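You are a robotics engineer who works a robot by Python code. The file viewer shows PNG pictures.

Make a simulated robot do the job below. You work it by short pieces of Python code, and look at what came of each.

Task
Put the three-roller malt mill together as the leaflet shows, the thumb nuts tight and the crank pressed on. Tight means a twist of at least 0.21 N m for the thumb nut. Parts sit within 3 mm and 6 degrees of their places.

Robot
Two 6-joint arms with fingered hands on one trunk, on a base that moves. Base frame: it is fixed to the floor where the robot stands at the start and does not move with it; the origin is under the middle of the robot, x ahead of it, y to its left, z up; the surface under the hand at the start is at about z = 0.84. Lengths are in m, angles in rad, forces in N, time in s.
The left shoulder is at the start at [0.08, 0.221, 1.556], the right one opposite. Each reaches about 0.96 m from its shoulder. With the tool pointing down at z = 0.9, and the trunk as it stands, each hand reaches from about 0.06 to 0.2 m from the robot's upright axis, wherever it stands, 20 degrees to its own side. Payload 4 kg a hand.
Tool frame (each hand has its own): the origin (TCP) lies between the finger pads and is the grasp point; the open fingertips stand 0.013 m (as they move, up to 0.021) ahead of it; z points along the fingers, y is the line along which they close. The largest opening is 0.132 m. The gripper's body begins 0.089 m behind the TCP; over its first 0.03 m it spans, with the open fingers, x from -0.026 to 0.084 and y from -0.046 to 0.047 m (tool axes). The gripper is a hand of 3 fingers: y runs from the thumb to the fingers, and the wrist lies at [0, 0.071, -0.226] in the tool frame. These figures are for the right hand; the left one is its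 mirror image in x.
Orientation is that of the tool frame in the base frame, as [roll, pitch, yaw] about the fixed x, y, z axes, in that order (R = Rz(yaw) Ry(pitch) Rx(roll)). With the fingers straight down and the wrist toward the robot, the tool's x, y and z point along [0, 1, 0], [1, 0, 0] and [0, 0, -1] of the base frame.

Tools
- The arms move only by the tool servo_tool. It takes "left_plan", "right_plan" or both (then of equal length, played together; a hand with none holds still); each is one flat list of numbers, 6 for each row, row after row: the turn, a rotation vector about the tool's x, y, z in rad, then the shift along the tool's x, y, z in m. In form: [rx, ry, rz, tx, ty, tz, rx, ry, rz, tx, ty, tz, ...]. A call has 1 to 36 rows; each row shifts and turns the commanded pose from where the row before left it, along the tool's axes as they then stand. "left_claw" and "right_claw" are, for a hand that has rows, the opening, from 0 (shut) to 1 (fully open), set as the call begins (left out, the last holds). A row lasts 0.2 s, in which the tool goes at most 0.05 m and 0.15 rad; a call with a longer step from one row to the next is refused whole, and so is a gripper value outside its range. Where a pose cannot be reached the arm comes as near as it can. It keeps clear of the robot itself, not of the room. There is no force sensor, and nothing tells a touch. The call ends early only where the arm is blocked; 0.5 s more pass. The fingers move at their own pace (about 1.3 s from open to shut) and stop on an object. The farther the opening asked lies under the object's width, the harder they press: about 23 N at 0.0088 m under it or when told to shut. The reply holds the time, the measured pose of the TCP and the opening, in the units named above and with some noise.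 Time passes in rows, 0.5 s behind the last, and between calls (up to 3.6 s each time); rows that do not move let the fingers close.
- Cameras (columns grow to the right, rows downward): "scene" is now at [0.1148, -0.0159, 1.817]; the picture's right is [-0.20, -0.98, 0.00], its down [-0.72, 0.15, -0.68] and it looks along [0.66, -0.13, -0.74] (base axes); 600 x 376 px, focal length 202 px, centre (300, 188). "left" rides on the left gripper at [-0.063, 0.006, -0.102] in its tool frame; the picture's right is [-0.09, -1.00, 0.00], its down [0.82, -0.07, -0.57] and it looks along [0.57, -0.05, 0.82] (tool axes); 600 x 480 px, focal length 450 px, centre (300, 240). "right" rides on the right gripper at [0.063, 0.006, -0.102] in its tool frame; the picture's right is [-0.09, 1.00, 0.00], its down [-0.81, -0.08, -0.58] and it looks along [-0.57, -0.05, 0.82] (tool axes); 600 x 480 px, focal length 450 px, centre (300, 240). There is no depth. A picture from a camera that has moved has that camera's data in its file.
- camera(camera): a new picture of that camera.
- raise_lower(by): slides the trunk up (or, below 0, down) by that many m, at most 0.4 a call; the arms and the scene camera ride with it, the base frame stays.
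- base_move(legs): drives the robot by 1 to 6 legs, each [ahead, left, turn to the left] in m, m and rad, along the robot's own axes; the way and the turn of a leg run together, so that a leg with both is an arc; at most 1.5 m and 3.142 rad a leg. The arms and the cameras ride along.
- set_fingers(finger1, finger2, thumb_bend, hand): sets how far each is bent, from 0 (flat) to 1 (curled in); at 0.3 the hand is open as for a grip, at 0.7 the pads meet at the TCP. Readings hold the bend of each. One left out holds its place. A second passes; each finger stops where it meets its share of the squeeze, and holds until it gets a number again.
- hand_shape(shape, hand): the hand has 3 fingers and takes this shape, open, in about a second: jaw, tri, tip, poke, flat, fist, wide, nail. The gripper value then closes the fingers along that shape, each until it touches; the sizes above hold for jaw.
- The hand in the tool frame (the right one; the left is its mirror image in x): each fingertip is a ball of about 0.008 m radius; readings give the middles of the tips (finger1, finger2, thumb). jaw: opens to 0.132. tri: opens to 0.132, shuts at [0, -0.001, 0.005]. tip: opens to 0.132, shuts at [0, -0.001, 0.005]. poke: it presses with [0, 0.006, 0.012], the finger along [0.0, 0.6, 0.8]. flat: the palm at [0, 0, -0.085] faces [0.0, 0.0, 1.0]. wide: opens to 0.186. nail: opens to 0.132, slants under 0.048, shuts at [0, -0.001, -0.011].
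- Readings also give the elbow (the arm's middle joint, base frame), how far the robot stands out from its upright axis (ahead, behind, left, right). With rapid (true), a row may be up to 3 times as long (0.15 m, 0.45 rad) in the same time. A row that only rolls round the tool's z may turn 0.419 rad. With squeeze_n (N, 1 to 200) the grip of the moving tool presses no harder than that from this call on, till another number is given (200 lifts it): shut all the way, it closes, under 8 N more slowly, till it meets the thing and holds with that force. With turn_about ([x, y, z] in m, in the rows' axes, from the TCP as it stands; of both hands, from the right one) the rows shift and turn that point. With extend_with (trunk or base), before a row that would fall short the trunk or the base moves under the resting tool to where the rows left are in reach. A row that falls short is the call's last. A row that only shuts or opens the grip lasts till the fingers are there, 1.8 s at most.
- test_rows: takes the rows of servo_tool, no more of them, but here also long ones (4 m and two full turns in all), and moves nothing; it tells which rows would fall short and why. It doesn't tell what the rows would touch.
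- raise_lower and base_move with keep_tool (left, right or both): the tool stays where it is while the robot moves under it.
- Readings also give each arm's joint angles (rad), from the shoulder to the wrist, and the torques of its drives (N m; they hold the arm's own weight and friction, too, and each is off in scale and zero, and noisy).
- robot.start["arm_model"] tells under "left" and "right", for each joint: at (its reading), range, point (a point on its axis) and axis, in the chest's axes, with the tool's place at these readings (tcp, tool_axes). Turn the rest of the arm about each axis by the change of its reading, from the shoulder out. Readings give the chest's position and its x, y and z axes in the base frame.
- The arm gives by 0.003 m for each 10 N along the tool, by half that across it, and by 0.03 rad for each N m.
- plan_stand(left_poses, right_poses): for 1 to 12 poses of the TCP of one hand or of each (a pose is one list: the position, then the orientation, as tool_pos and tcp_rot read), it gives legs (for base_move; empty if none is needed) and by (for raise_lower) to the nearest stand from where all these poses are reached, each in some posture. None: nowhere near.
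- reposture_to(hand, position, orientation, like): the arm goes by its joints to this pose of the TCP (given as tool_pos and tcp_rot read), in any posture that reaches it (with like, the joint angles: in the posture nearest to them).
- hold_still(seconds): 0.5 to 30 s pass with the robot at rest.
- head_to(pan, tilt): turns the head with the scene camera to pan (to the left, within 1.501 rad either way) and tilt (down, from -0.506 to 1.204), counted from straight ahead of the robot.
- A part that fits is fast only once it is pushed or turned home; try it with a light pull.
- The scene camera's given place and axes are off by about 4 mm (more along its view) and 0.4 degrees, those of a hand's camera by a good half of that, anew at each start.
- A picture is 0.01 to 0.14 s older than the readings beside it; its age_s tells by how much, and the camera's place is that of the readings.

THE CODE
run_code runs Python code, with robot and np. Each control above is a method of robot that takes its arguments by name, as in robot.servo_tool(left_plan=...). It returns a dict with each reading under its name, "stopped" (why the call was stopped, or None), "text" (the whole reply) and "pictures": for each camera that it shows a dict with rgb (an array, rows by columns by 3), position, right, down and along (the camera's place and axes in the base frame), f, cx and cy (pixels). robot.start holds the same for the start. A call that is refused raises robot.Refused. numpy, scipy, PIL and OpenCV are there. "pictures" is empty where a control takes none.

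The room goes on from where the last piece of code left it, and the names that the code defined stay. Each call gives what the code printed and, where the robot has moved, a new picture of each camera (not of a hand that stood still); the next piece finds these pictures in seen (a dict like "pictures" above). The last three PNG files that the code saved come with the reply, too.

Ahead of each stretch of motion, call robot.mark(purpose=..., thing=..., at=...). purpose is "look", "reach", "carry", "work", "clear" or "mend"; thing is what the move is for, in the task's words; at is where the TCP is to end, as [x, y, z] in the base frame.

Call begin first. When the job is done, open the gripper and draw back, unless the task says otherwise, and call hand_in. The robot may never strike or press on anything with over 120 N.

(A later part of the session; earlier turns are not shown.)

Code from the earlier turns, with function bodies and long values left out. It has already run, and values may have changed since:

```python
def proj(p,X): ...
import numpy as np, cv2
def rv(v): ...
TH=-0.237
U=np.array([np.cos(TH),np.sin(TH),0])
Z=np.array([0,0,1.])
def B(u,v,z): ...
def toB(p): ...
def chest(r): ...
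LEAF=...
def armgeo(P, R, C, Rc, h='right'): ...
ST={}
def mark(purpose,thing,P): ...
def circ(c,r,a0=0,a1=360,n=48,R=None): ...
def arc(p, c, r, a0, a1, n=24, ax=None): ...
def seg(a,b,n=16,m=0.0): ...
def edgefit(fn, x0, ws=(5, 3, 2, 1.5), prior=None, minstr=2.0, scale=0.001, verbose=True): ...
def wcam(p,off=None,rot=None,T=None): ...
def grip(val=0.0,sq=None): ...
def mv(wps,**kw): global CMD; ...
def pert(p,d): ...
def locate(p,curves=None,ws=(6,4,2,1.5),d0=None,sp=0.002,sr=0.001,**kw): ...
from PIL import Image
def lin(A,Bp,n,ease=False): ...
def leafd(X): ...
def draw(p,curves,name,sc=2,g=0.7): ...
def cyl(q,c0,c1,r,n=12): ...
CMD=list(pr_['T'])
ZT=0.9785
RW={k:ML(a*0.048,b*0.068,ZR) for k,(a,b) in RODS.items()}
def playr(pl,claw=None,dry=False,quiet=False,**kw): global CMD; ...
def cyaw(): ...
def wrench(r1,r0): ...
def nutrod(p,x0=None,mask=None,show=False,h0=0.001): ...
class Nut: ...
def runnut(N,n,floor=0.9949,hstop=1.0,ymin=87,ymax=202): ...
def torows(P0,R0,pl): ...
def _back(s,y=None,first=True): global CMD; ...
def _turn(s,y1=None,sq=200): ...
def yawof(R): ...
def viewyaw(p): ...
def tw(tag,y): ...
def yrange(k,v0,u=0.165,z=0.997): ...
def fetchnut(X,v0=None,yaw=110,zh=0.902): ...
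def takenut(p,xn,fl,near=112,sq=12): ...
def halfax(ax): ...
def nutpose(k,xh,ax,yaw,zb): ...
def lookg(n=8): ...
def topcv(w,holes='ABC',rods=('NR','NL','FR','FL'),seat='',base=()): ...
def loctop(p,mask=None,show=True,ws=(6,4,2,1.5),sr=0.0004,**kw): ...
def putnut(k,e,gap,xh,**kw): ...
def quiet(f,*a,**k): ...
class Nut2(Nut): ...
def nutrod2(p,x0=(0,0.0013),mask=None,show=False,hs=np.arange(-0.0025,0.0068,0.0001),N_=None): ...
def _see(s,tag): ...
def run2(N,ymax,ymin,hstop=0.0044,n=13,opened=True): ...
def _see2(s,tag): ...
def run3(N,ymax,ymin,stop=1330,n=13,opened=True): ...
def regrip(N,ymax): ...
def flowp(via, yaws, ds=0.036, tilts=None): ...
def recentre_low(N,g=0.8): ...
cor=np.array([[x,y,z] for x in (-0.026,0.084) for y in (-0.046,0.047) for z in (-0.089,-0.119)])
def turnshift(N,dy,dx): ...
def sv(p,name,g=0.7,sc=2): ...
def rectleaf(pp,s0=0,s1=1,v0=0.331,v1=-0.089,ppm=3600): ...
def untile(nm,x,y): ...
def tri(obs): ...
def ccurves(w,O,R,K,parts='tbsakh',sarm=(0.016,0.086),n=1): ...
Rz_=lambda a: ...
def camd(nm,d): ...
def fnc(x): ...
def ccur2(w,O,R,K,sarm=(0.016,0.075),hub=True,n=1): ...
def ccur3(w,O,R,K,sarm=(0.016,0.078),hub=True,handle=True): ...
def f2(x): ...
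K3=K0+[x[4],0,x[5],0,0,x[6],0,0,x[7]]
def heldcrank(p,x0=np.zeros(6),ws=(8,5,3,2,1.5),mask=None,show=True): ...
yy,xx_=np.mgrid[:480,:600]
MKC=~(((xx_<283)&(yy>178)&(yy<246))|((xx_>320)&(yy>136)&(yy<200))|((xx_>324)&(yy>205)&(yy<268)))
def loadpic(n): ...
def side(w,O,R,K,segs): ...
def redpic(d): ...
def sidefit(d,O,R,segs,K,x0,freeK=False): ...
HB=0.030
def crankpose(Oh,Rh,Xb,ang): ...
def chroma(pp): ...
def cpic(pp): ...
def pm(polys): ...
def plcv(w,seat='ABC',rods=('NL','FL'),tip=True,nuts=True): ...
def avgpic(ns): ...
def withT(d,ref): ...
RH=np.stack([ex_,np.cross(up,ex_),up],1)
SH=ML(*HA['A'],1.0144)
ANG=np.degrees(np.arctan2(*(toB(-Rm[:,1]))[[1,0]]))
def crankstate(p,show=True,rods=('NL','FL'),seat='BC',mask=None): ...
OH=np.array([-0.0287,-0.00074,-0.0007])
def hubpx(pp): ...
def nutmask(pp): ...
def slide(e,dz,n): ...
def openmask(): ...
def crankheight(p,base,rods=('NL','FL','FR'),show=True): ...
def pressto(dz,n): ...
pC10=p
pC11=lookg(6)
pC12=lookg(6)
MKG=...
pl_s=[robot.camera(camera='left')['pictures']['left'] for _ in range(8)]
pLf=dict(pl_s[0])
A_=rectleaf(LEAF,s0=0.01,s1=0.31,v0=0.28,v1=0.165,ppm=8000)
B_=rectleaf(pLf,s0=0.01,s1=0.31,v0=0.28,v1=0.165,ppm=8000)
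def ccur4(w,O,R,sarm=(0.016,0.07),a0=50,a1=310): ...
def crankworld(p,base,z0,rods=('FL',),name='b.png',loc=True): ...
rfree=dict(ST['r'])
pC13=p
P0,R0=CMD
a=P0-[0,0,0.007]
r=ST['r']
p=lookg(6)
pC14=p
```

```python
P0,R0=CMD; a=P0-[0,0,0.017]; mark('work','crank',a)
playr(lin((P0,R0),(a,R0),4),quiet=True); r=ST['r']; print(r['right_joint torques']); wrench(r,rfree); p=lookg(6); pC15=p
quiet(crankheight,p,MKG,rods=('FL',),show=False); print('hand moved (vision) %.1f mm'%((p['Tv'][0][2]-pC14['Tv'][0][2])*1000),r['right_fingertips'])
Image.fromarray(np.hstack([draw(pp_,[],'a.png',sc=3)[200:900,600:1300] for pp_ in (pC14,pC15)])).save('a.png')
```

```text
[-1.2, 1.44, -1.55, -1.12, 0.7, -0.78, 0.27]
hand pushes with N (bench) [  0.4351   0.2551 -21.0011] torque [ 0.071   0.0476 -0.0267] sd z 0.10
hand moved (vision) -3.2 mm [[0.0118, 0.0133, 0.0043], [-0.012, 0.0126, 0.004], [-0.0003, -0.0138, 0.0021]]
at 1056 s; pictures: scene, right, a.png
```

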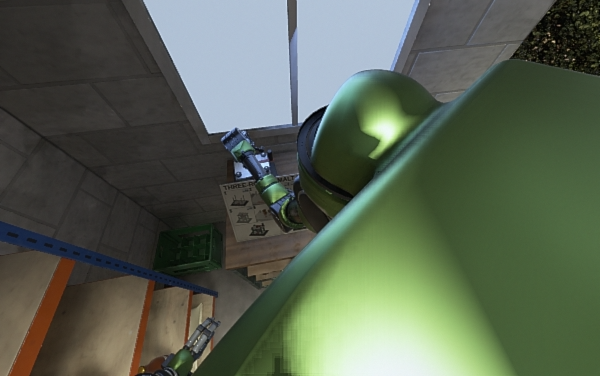

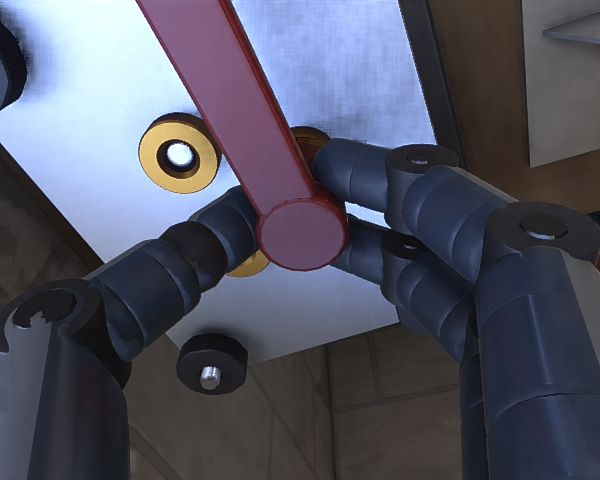

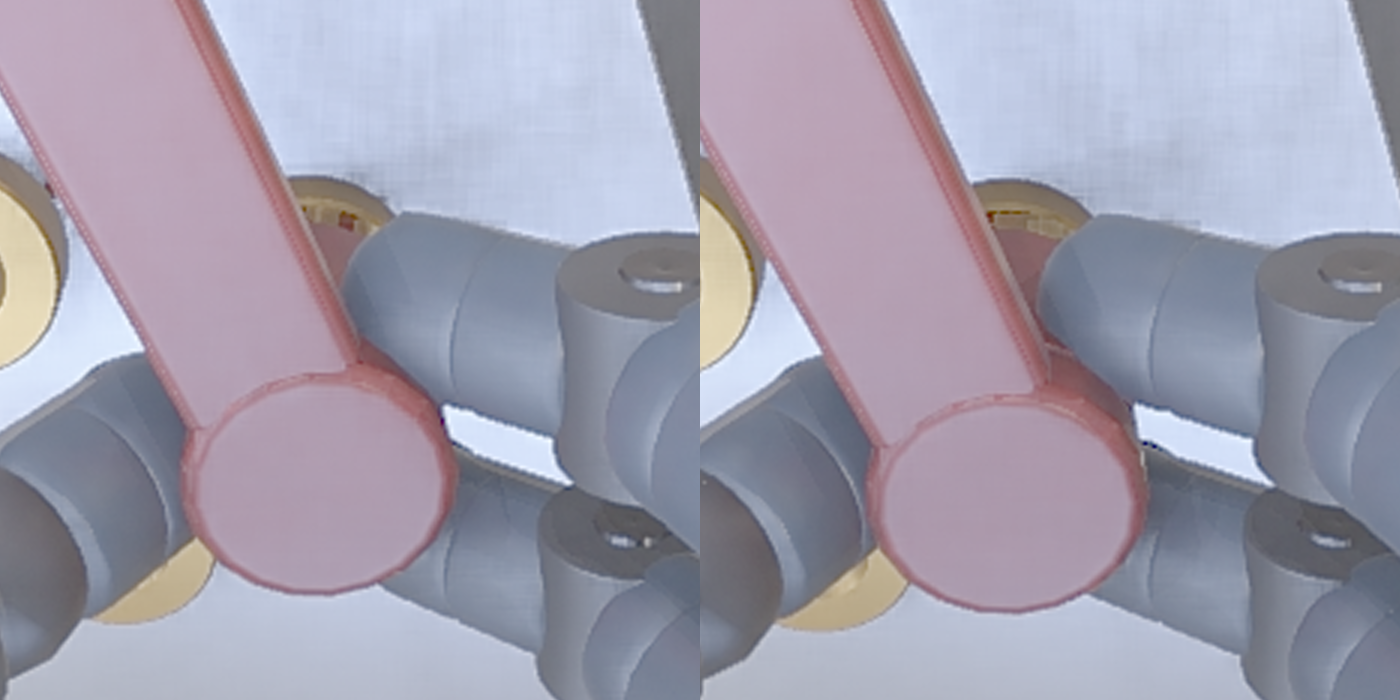

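```python
P0,R0=CMD; a=P0+[0,0,0.0148]; playr(lin((P0,R0),(a,R0),3),quiet=True); wrench(ST['r'],rfree)
top=np.r_[SH[:2],1.0203]; Pd,Rd=crankpose(OH,RH,top-Z*HB,ANG)
Pv,Rv=pC10['Tv']; Pc10=pC10['T'][0]+B(0.00058,-0.00122,0.00056)   # command at that picture
P1=Pc10+(Pd-Pv); R1=Rd; print(toB(P1),toB(CMD[0])); mark('reach','crank',P1)
P0,R0=CMD; playr([(P0,R0)]+lin((P0,R0),(P1,R1),4),claw=0.28,quiet=True)
p=lookg(6); pC16=p; rfree2=ST['r']; print(rfree2['right_joint torques'])
MKO28=pm([[(366,134),(392,130),(440,146),(476,141),(516,155),(516,168),(572,206),(600,205),(600,480),(486,480),(502,368),(446,306),(428,282),(378,256),(364,234),(372,214),(396,206),(434,224),(436,208),(376,184),(363,162)],[(176,188),(200,184),(222,194),(234,216),(224,240),(186,268),(182,282),(162,296),(156,312),(98,370),(100,392),(112,480),(0,480),(0,292),(42,290),(112,246),(122,232),(142,224)]])
crankheight(p,MKO28,rods=('NL','FL','NR','FR')); O_,R_=crankworld(p,None,1.0203,name='a.png',loc=False); Pv,Rv=p['Tv']; print('hub top in tool',Rv.T@(O_-Pv)*1000)
```

```text
hand pushes with N (bench) [-1.0554 -0.9892 -3.2302] torque [0.0684 0.0085 0.052 ] sd z 0.10
[0.9032 0.1906 1.0217] [0.9032 0.2195 1.0103]
[-1.88, 11.89, -1.4, 7.04, -0.22, 0.31, 0.23]
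edgefit n 152 med|r| 0.33 p90 0.85 sd(mm) [0.06 0.05 0.11 0.25 0.47 0.16]
locate d(mm,bench) [-1.2877  0.3851 -0.2313] rot [-0.0012 -0.0036 -0.0008]
edgefit n 92 med|r| 0.20 p90 0.56 sd(mm) [0.07 0.04 0.04 0.22]
hub top circle 6.13 mm above the shaft end, du 0.30, arm dir -85.1, droop 0.7
edgefit n 98 med|r| 0.20 p90 0.61 sd(mm) [0.07 0.32 0.3  0.33 0.51 0.05]
hub top vs shaft end [ 0.2937 -0.2264  6.4149] lean deg (u,v) [-0.3255 -0.659 ] arm dir -85.1 hub bottom [  0.4641   0.1187 -23.5826]
hub top in tool [-27.0468  -2.6688  -1.4119]
at 1060 s; pictures: scene, right, left, b.png, a.png
```

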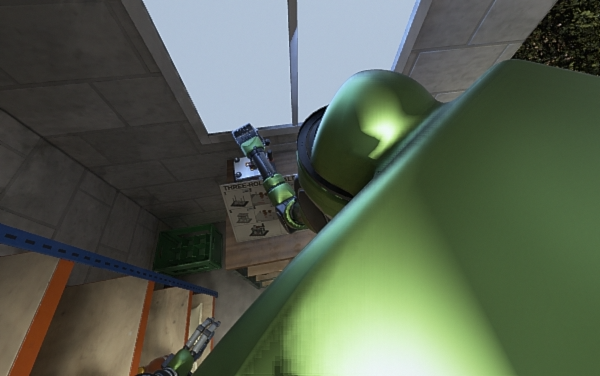

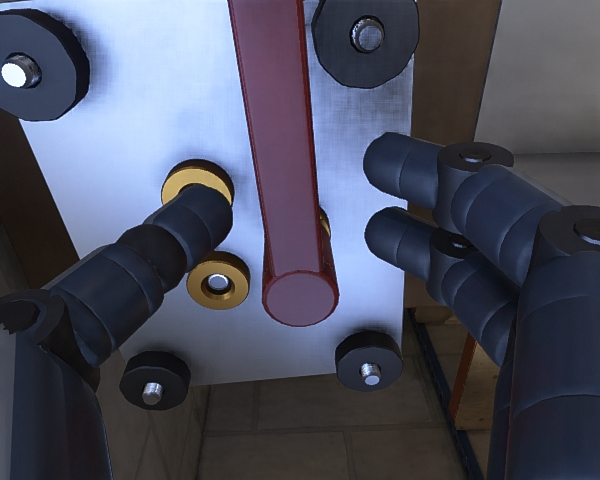

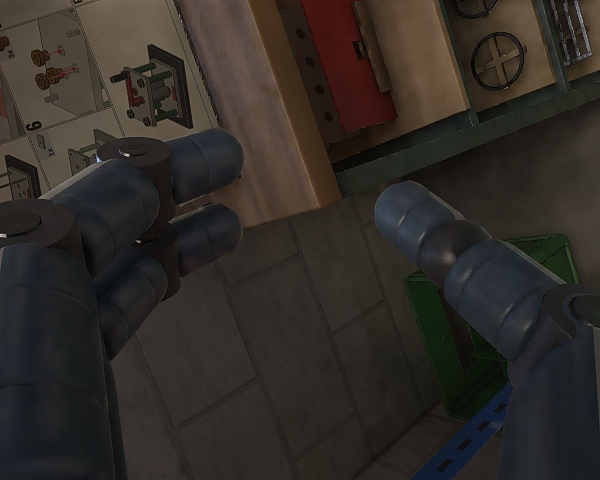

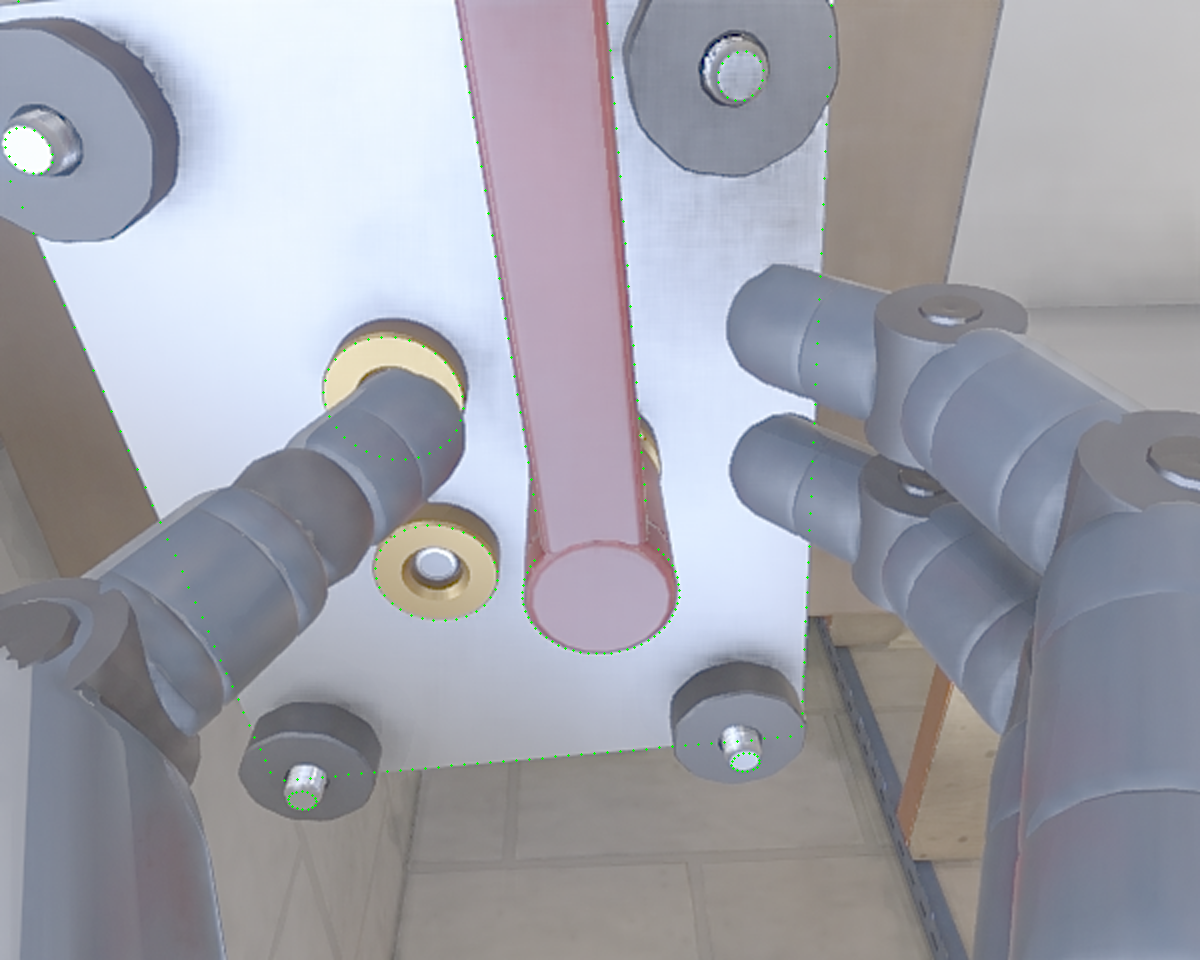

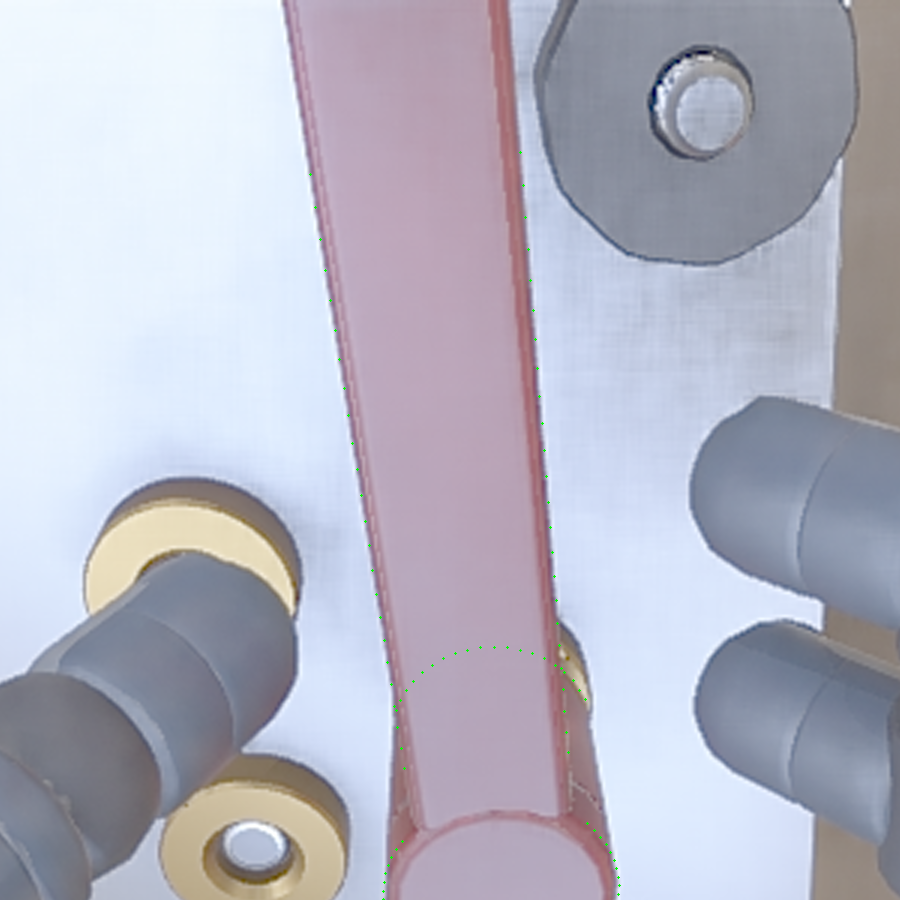

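```python
P0,R0=CMD; a=P0+R0@np.array([0.0008,-0.0021,0]); mark('work','crank',a+[0,0,0.004]); playr([(a,R0)],quiet=True); rfree2=ST['r']
grip(0,200); wrench(ST['r'],rfree2)
def hh(p):
    p['mask']=nutmask(p); quiet(locate,p,lambda w:topcv(w,holes='',seat='BC',rods=('NL','FL','NR','FR')),ws=(8,5,3,2,1.5),sr=0.0005); w=pert(p,p['d']); w.pop('mask',None); Pv,Rv=p['Tv']
    z0=(Pv+Rv@OH)[2]; e=Rz_(TH+np.radians(ANG)); fn=lambda x:[(w,circ(np.r_[SH[:2],z0+x[0]]+U*x[1],0.012,60,300,44,e))]
    x=edgefit(fn,np.zeros(2),ws=(8,5,3,2,1.5),verbose=False); print('hub top %.2f above shaft end (du %.2f), TCP %.2f, cmd-read'%((z0+x[0]-SH[2])*1000,x[1]*1000,(Pv[2]-SH[2])*1000),toB(CMD[0]-p['T'][0])*1000); draw(p,p['cv']+fn(x),'a.png'); return z0+x[0]
pC17=lookg(6); z17=hh(pC17)
P0,R0=CMD; playr(lin((P0,R0),(P0+[0,0,0.004],R0),2),quiet=True); r=ST['r']; print(r['right_joint torques']); wrench(r,rfree2); pC18=lookg(6); z18=hh(pC18)
```

```text
t 1062.8 stopped None TCP [0.905  0.1912 1.0201] yaw -175.0 z [-0.0385 -0.0365] w 0.0121 | base [0.1651 0.0811] hd 50.0 zc 1.5226
  q [0.475, 0.332, 0.0, 1.552, -0.225, -1.26, -2.843] tau [-1.75, 12.95, -1.28, 7.73, -0.15, 0.44, 0.25]
  tips [[0.0119, 0.0147, 0.0048], [-0.0136, 0.0141, 0.0051], [0.0006, -0.0134, 0.0022]] [0.67, 0.67, 0.66]
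hand pushes with N (bench) [-0.5124 -0.0986  2.1587] torque [-0.0215 -0.0656 -0.1311] sd z 0.10
hub top 6.44 above shaft end (du 0.27), TCP 5.42, cmd-read [ 0.6786 -1.4153  1.494 ]
[-1.13, 15.63, -1.15, 10.02, -0.68, 0.67, 0.03]
hand pushes with N (bench) [-0.5453 -1.7541  8.0159] torque [-0.0359 -0.0887 -0.073 ] sd z 0.10
hub top 7.67 above shaft end (du -0.23), TCP 7.21, cmd-read [ 0.2898 -1.5462  3.9829]
at 1064 s; pictures: scene, right, a.png
```

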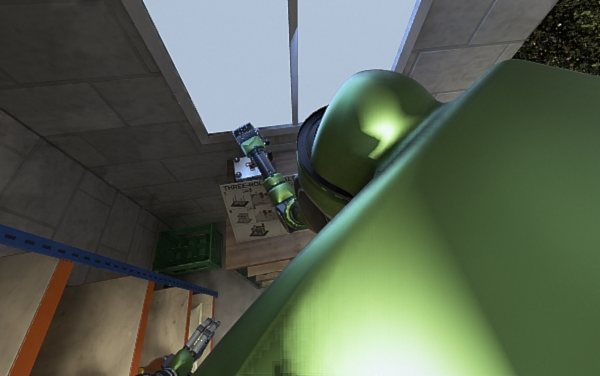

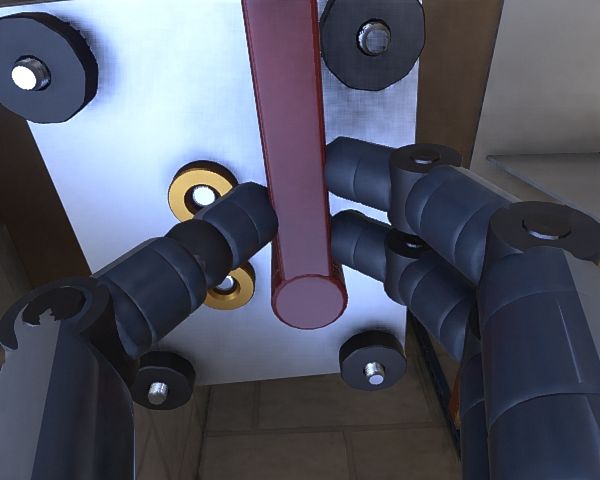

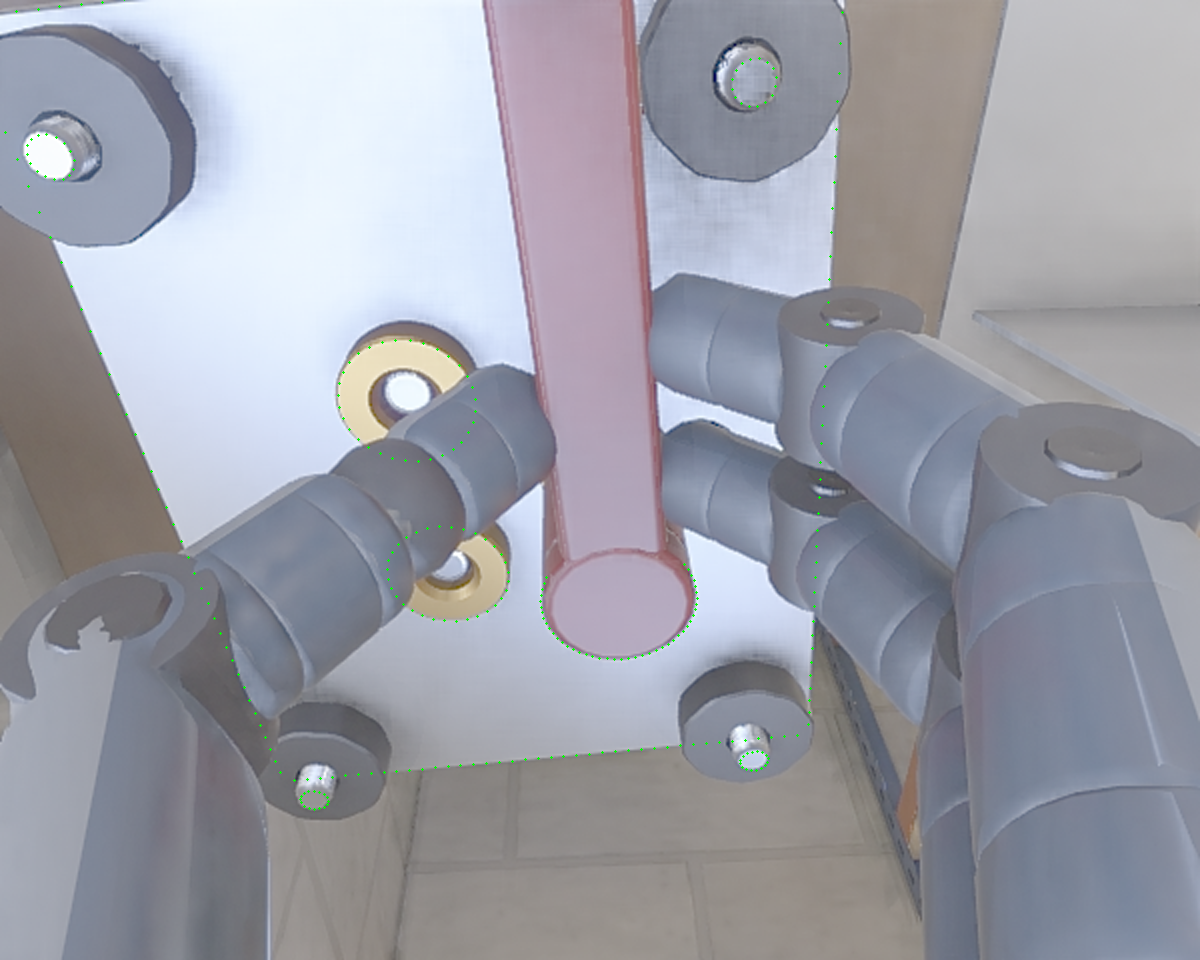

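```python
def crankfull(p,z0,mask):
    w=pert(p,p['d']); w['mask']=mask; e=Rz_(TH+np.radians(ANG)); O=np.r_[SH[:2],z0]
    T_=lambda x:(O+x[:3],rv(e[:,1]*x[3]*20+e[:,0]*x[4]*20)@Rz_(x[5]*20)@e)
    fn=lambda x:ccur3(w,*T_(x),K3,handle=False,sarm=(0.016,0.078))
    x=edgefit(fn,np.zeros(6),ws=(6,4,3,2,1.5),prior=lambda x:x[3:5]*20/0.1*0.5,verbose=False); O_,R_=T_(x)
    print('hub top vs shaft end',np.round(toB(O_-SH)*1000,2),'lean deg (u,v)',np.round(np.degrees(toB(R_[:,2])[:2]),2),'arm dir %.1f'%np.degrees(np.arctan2(*toB(R_[:,0])[[1,0]])),'hub bottom',np.round(toB(O_-R_[:,2]*HB-SH)*1000,2)); return fn(x)
tiles=[]
for nm,m in (('pC5',MKC),('pC6',MKC),('pC7',None),('pC16',None),('pC17',MKC),('pC18',MKC)):
    pp_=globals()[nm]; print(nm,end=' '); cv=crankfull(pp_,1.0208 if nm!='pC5' else 1.043,np.ones((480,600),bool) if m is None else m)
    if nm in ('pC16','pC17','pC18'): tiles.append(draw(pp_,[],'a.png',sc=5)[950:1700,1250:1850])
Image.fromarray(np.hstack(tiles)).save('a.png')
```

```text
pC5 hub top vs shaft end [ 0.56  0.6  28.85] lean deg (u,v) [-0.1   0.09] arm dir -85.1 hub bottom [ 0.61  0.56 -1.15]
pC6 hub top vs shaft end [-0.3   0.44  6.1 ] lean deg (u,v) [-0.53 -0.34] arm dir -85.2 hub bottom [ -0.02   0.61 -23.9 ]
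pC7 hub top vs shaft end [-0.2   0.68  5.49] lean deg (u,v) [-0.45 -0.04] arm dir -85.1 hub bottom [  0.03   0.7  -24.51]
pC16 hub top vs shaft end [0.22 1.5  4.8 ] lean deg (u,v) [-0.45  0.23] arm dir -85.2 hub bottom [  0.46   1.38 -25.2 ]
pC17 hub top vs shaft end [0.16 1.31 5.14] lean deg (u,v) [-0.2   0.05] arm dir -85.3 hub bottom [  0.26   1.29 -24.86]
pC18 hub top vs shaft end [-0.4   1.48  6.25] lean deg (u,v) [-0.48  0.54] arm dir -85.3 hub bottom [ -0.15   1.19 -23.75]
at 1064 s; pictures: a.png
```

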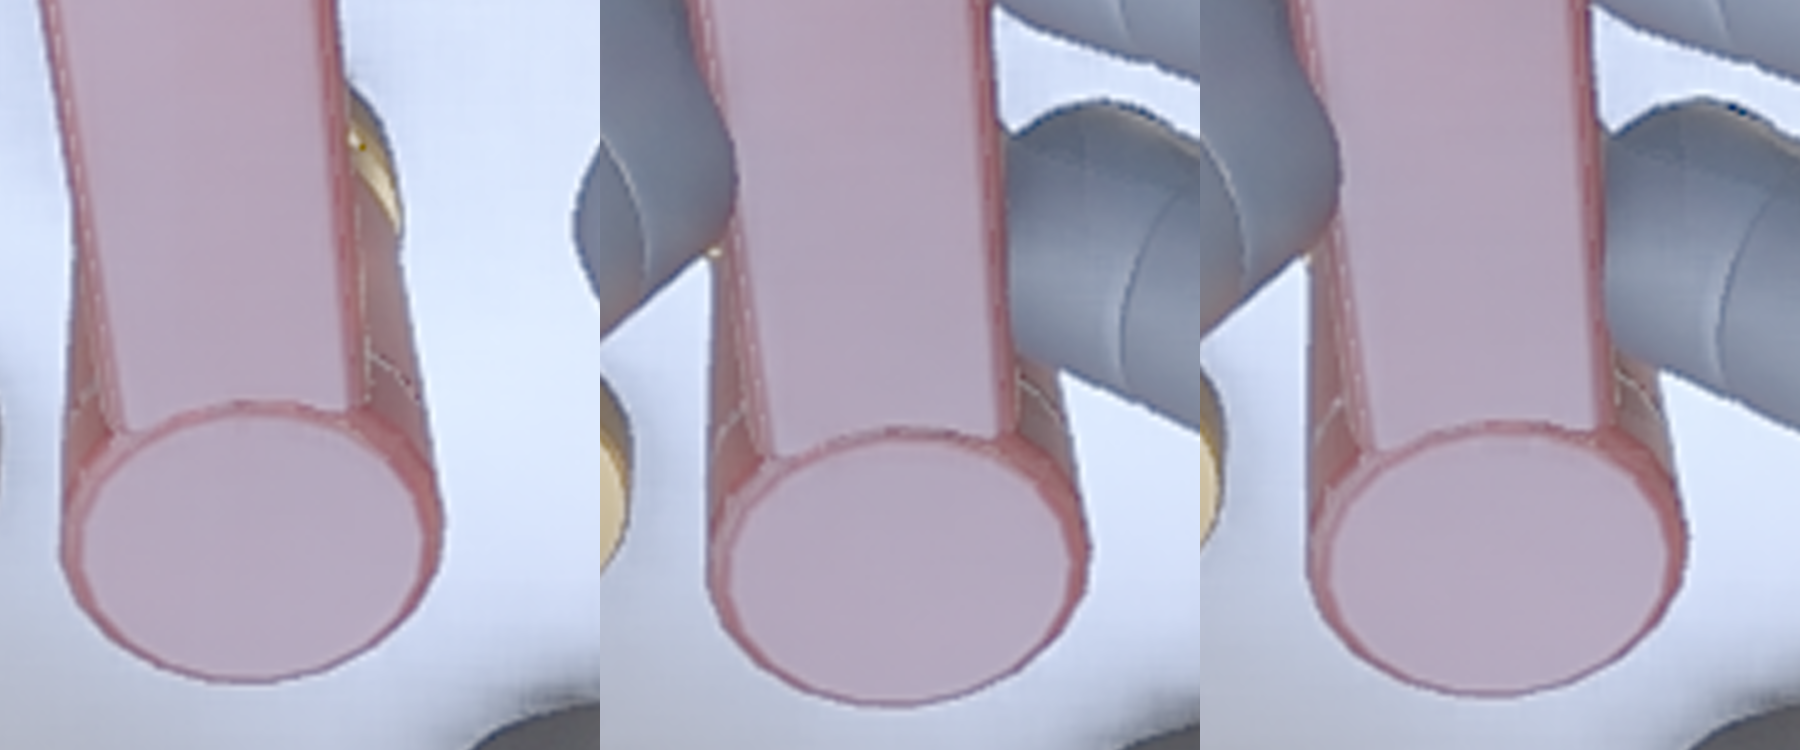

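```python
P0,R0=CMD; a=P0-[0,0,0.011]; mark('work','crank',a); playr(lin((P0,R0),(a,R0),3),quiet=True); wrench(ST['r'],rfree2); pC19=lookg(6); hh(pC19)
b=P0-[0,0,0.0052]; mark('clear','crank',b+[0,0,0.03]); playr([(b,R0)],quiet=True); playr([(b,R0),(b+[0,0,0.012],R0),(b+[0,0,0.028],R0)],claw=0.28,quiet=True)
p=lookg(6); pC20=p; crankheight(p,MKO28,rods=('NL','FL','NR','FR')); crankfull(p,1.0208,MKO28);
```

```text
hand pushes with N (bench) [-0.0241  0.5028 -3.6611] torque [ 0.0423 -0.0543 -0.0221] sd z 0.10
hub top 6.30 above shaft end (du 0.22), TCP 4.48, cmd-read [ 0.4803 -1.727  -4.5926]
edgefit n 157 med|r| 0.27 p90 0.83 sd(mm) [0.11 0.06 0.14 0.3  0.53 0.18]
locate d(mm,bench) [-1.3357  0.6112 -0.5945] rot [-0.0017 -0.0044 -0.001 ]
edgefit n 92 med|r| 0.17 p90 0.51 sd(mm) [0.09 0.04 0.04 0.32]
hub top circle 5.72 mm above the shaft end, du 0.10, arm dir -85.0, droop 0.8
hub top vs shaft end [0.01 1.23 4.37] lean deg (u,v) [-0.49  0.16] arm dir -85.0 hub bottom [  0.26   1.15 -25.63]
at 1067 s; pictures: scene, right, a.png, b.png
```

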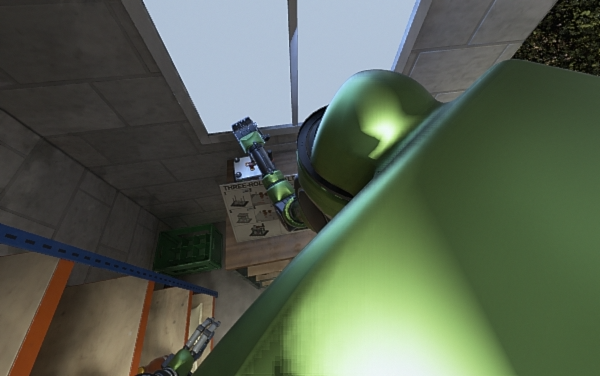

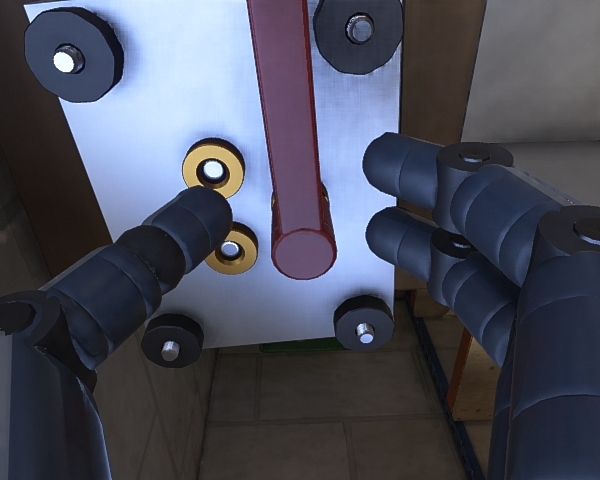

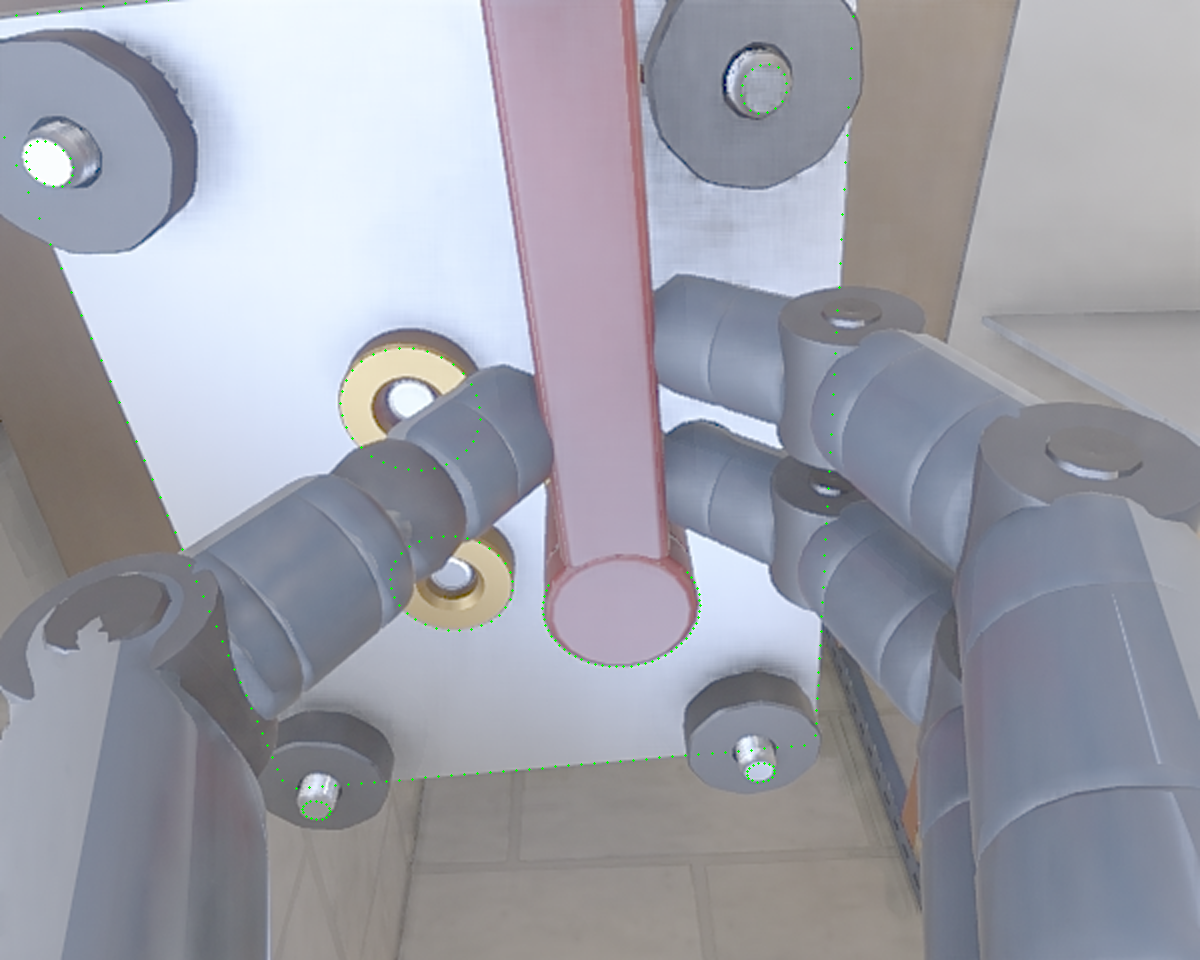

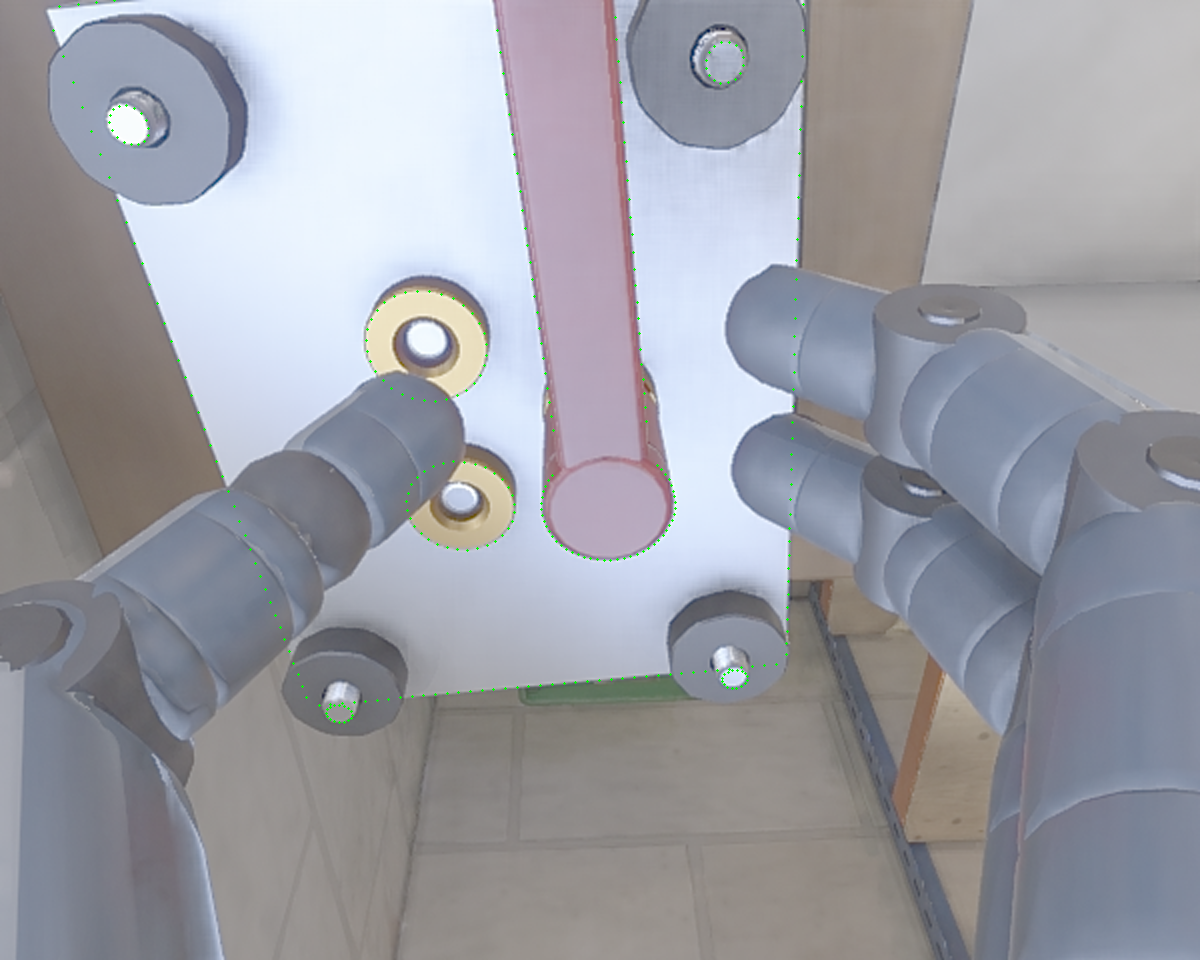

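```python
for nm,z0 in (('pC10',1.0205),('pC11',1.0205),('pC12',1.0315),('pC13',1.027),('pC14',1.0205),('pC15',1.0205)):
    pp_=globals()[nm]; w=pert(pp_,pp_['d']); w.pop('mask',None); w.pop('g',None)
    im=np.asarray(pp_['rgb0'],float); red=np.clip((im[...,0]-0.5*(im[...,1]+im[...,2]))/(im.mean(2)+8),-0.1,0.25); w['rgb']=np.dstack([(red+0.1)*600]*3)
    e=Rz_(TH+np.radians(ANG)); O=np.r_[SH[:2],z0]; xq_=pert(pp_,pp_['d'])
    x=edgefit(lambda x:[(w,circ(O+U*x[0]+Z*x[1],0.012+x[2],70,270,50,e))],np.zeros(3),ws=(9,6,3,2),verbose=False)
    print(nm,'hub top du %.2f  z %.2f  r %.2f'%(x[0]*1000,(z0+x[1]-SH[2])*1000,12+x[2]*1000))
Image.fromarray(np.hstack([draw(globals()[nm],[],'a.png',sc=4,g=1.0)[440:1120,950:1430] for nm in ('pC11','pC12','pC14','pC15')])).save('a.png')
```

```text
pC10 hub top du -0.27  z 7.43  r 10.77
pC11 hub top du 0.11  z 4.38  r 12.48
pC12 hub top du -2.06  z 16.70  r 12.24
pC13 hub top du -1.19  z 11.48  r 12.35
pC14 hub top du -0.63  z 4.96  r 12.41
pC15 hub top du 0.24  z 5.36  r 12.27
at 1067 s; pictures: a.png
```

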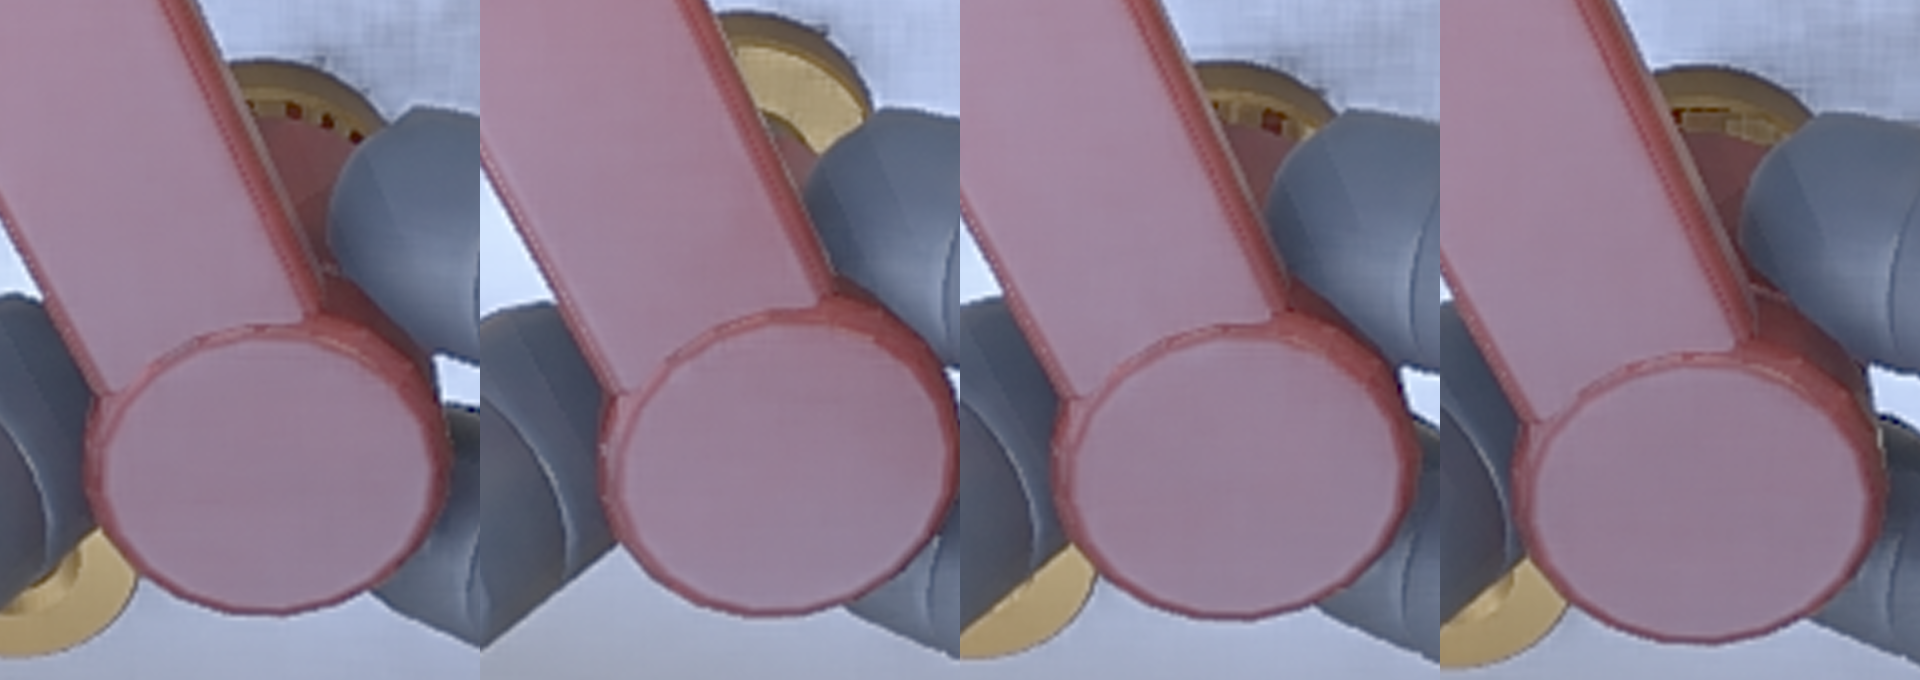

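```python
b0=toB(CMD[0]); via=[b0,[b0[0],b0[1],1.10],[0.885,0.17,1.16],[0.83,0.10,1.205]]
wp=flowp(via,[cyaw(),184,176,160]); C,Rc=chest(ST['r'])
tipsb=np.array([[x_,y_,0.015] for x_ in (-0.028,0.028) for y_ in (-0.055,0.055)])
for P,R,_ in wp: print(toB(P),round(yawof(R)),np.round(armgeo(P,R,C,Rc),2),leafd(np.array([toB(P+R@c) for c in np.vstack([cor,tipsb])])).min().round(3))
t=robot.test_rows(right_plan=torows(*CMD,[(P,R) for P,R,_ in wp]))['text']; print(t)
if t.startswith('every'):
    mark('clear','crank',wp[-1][0]); r=mv(wp,claw=0.5,tail=1)
    p=lookg(6); pEnd=p; sv(p,'a.png')
```

```text
[0.9053 0.19   1.0715] 185 [1.46 0.15 1.26 0.54] 0.111
[0.9053 0.19   1.0974] 184 [1.5  0.17 1.33 0.53] 0.103
[0.9007 0.1856 1.1262] 182 [1.56 0.18 1.41 0.51] 0.098
[0.8887 0.1738 1.1538] 177 [1.64 0.19 1.51 0.49] 0.093
[0.8758 0.1595 1.173 ] 173 [1.71 0.19 1.6  0.47] 0.09
[0.8608 0.1409 1.1884] 168 [1.79 0.2  1.68 0.45] 0.09
[0.845  0.1202 1.1992] 164 [1.86 0.2  1.74 0.43] 0.09
[0.83  0.1   1.205] 160 [1.93 0.21 1.79 0.41] 0.091
every row is in reach
right fingertips at the last pose, as now bent (base frame): [[0.801, -0.092, 1.2], [0.814, -0.071, 1.2], [0.853, -0.111, 1.201]]
rows 9 leaflet clearance 0.154 min flex 1.67
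t 1069.5 stopped None TCP [0.8293 0.1025 1.2059] yaw 159.9 z [-0.0005 -0.003 ] w 0.0653 | base [0.1627 0.0805] hd 50.0 zc 1.5219
  q [0.552, 0.344, 0.0, 2.152, -0.435, -1.885, -2.74] tau [-2.49, 11.33, -1.49, 5.3, -0.2, 0.21, 0.16]
at 1069 s; pictures: scene, right, a.png
```

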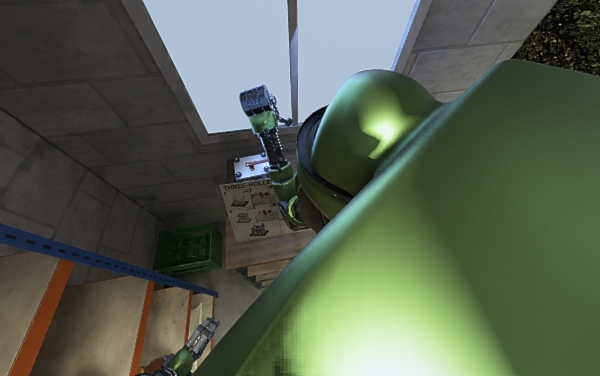

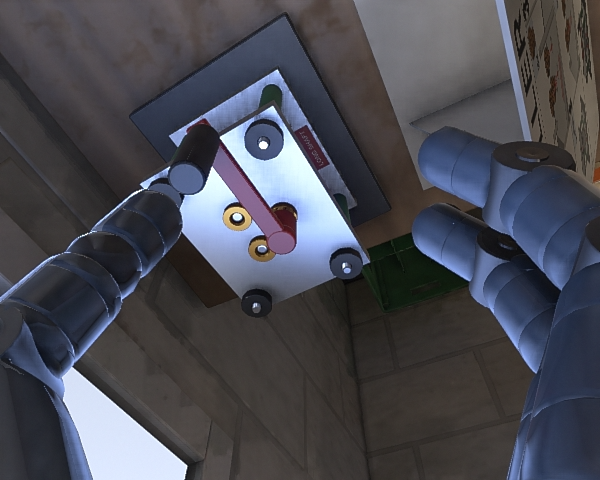

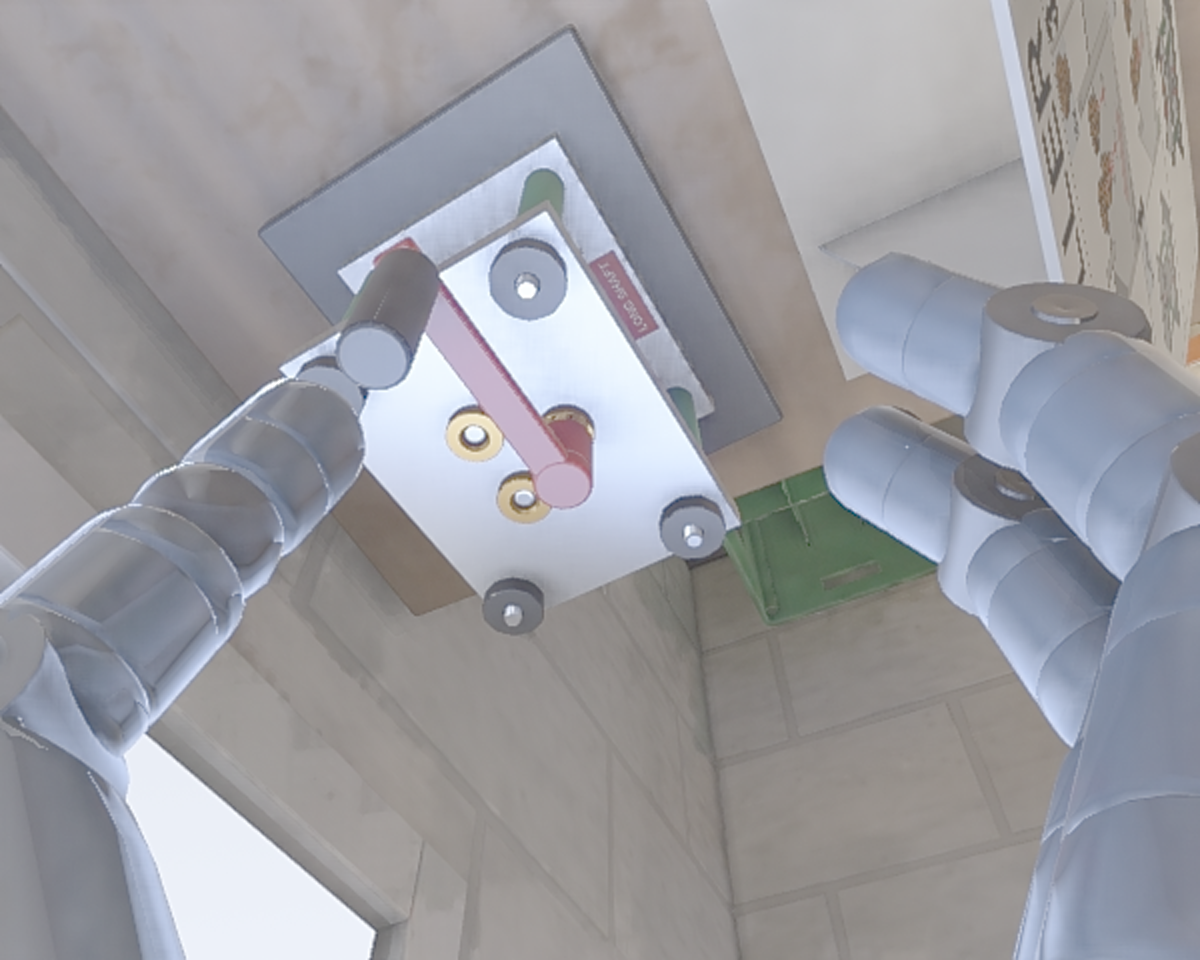

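```python
p=pEnd; m=pm([[(0,298),(50,256),(68,248),(90,230),(138,190),(165,176),(168,160),(188,120),(210,118),(222,140),(300,215),(300,256),(265,256),(215,170),(195,198),(185,225),(140,280),(120,315),(62,375),(90,480),(0,480)],[(412,126),(600,100),(600,480),(500,480),(470,300),(408,240)]])
for k_ in RW:
    w=wcam(p); c=proj(w,RW[k_]-[0,0,0.009]).ravel(); d=(RW[k_]-w['position'])@w['along']; m&=np.hypot(xx_-c[0],yy-c[1])>450*0.019/d
p['mask']=m; locate(p,lambda w:topcv(w,holes='',seat='BC',rods=()),ws=(6,4,2,1.5),sr=0.0005); w=pert(p,p['d']); w.pop('mask',None)
e=Rz_(TH+np.radians(ANG)); O=np.r_[SH[:2],1.0205]
T_=lambda x:(O+Z*x[0],rv(e[:,1]*x[1]*10+e[:,0]*x[2]*10)@Rz_(x[3]*10)@e)
def fn(x):
    O_,R_=T_(x); return ccur4(w,O_,R_,sarm=(0.016,0.075))+cyl(w,O_+R_[:,0]*0.1+R_[:,2]*0.006,O_+R_[:,0]*0.1+R_[:,2]*0.052,0.011,12)+[(w,circ(O_+R_[:,0]*0.1+R_[:,2]*0.058,0.0108,n=30,R=R_))]
x=edgefit(fn,np.zeros(4),ws=(6,4,2,1.5)); O_,R_=T_(x)
print('hub top above plate %.1f mm'%((O_[2]+0.001-ZT)*1000),'lean deg',np.degrees(toB(R_[:,2])[:2]),'arm off the leaflet direction %.1f deg'%np.degrees(x[3]*10))
im=draw(p,p['cv']+fn(x),'a.png',sc=4); Image.fromarray(im[200:1350,480:1600]).save('a.png')
```

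```text
edgefit n 128 med|r| 0.18 p90 0.51 sd(mm) [0.34 0.46 0.58 0.7  0.51 0.39]
locate d(mm,bench) [-0.8451  0.3542 -2.0145] rot [0.0017 0.0009 0.0012]
edgefit n 152 med|r| 0.62 p90 1.18 sd(mm) [0.19 0.15 0.41 0.22]
hub top above plate 42.8 mm lean deg [-1.1644  0.6658] arm off the leaflet direction 1.1 deg
at 1069 s; pictures: a.png
```

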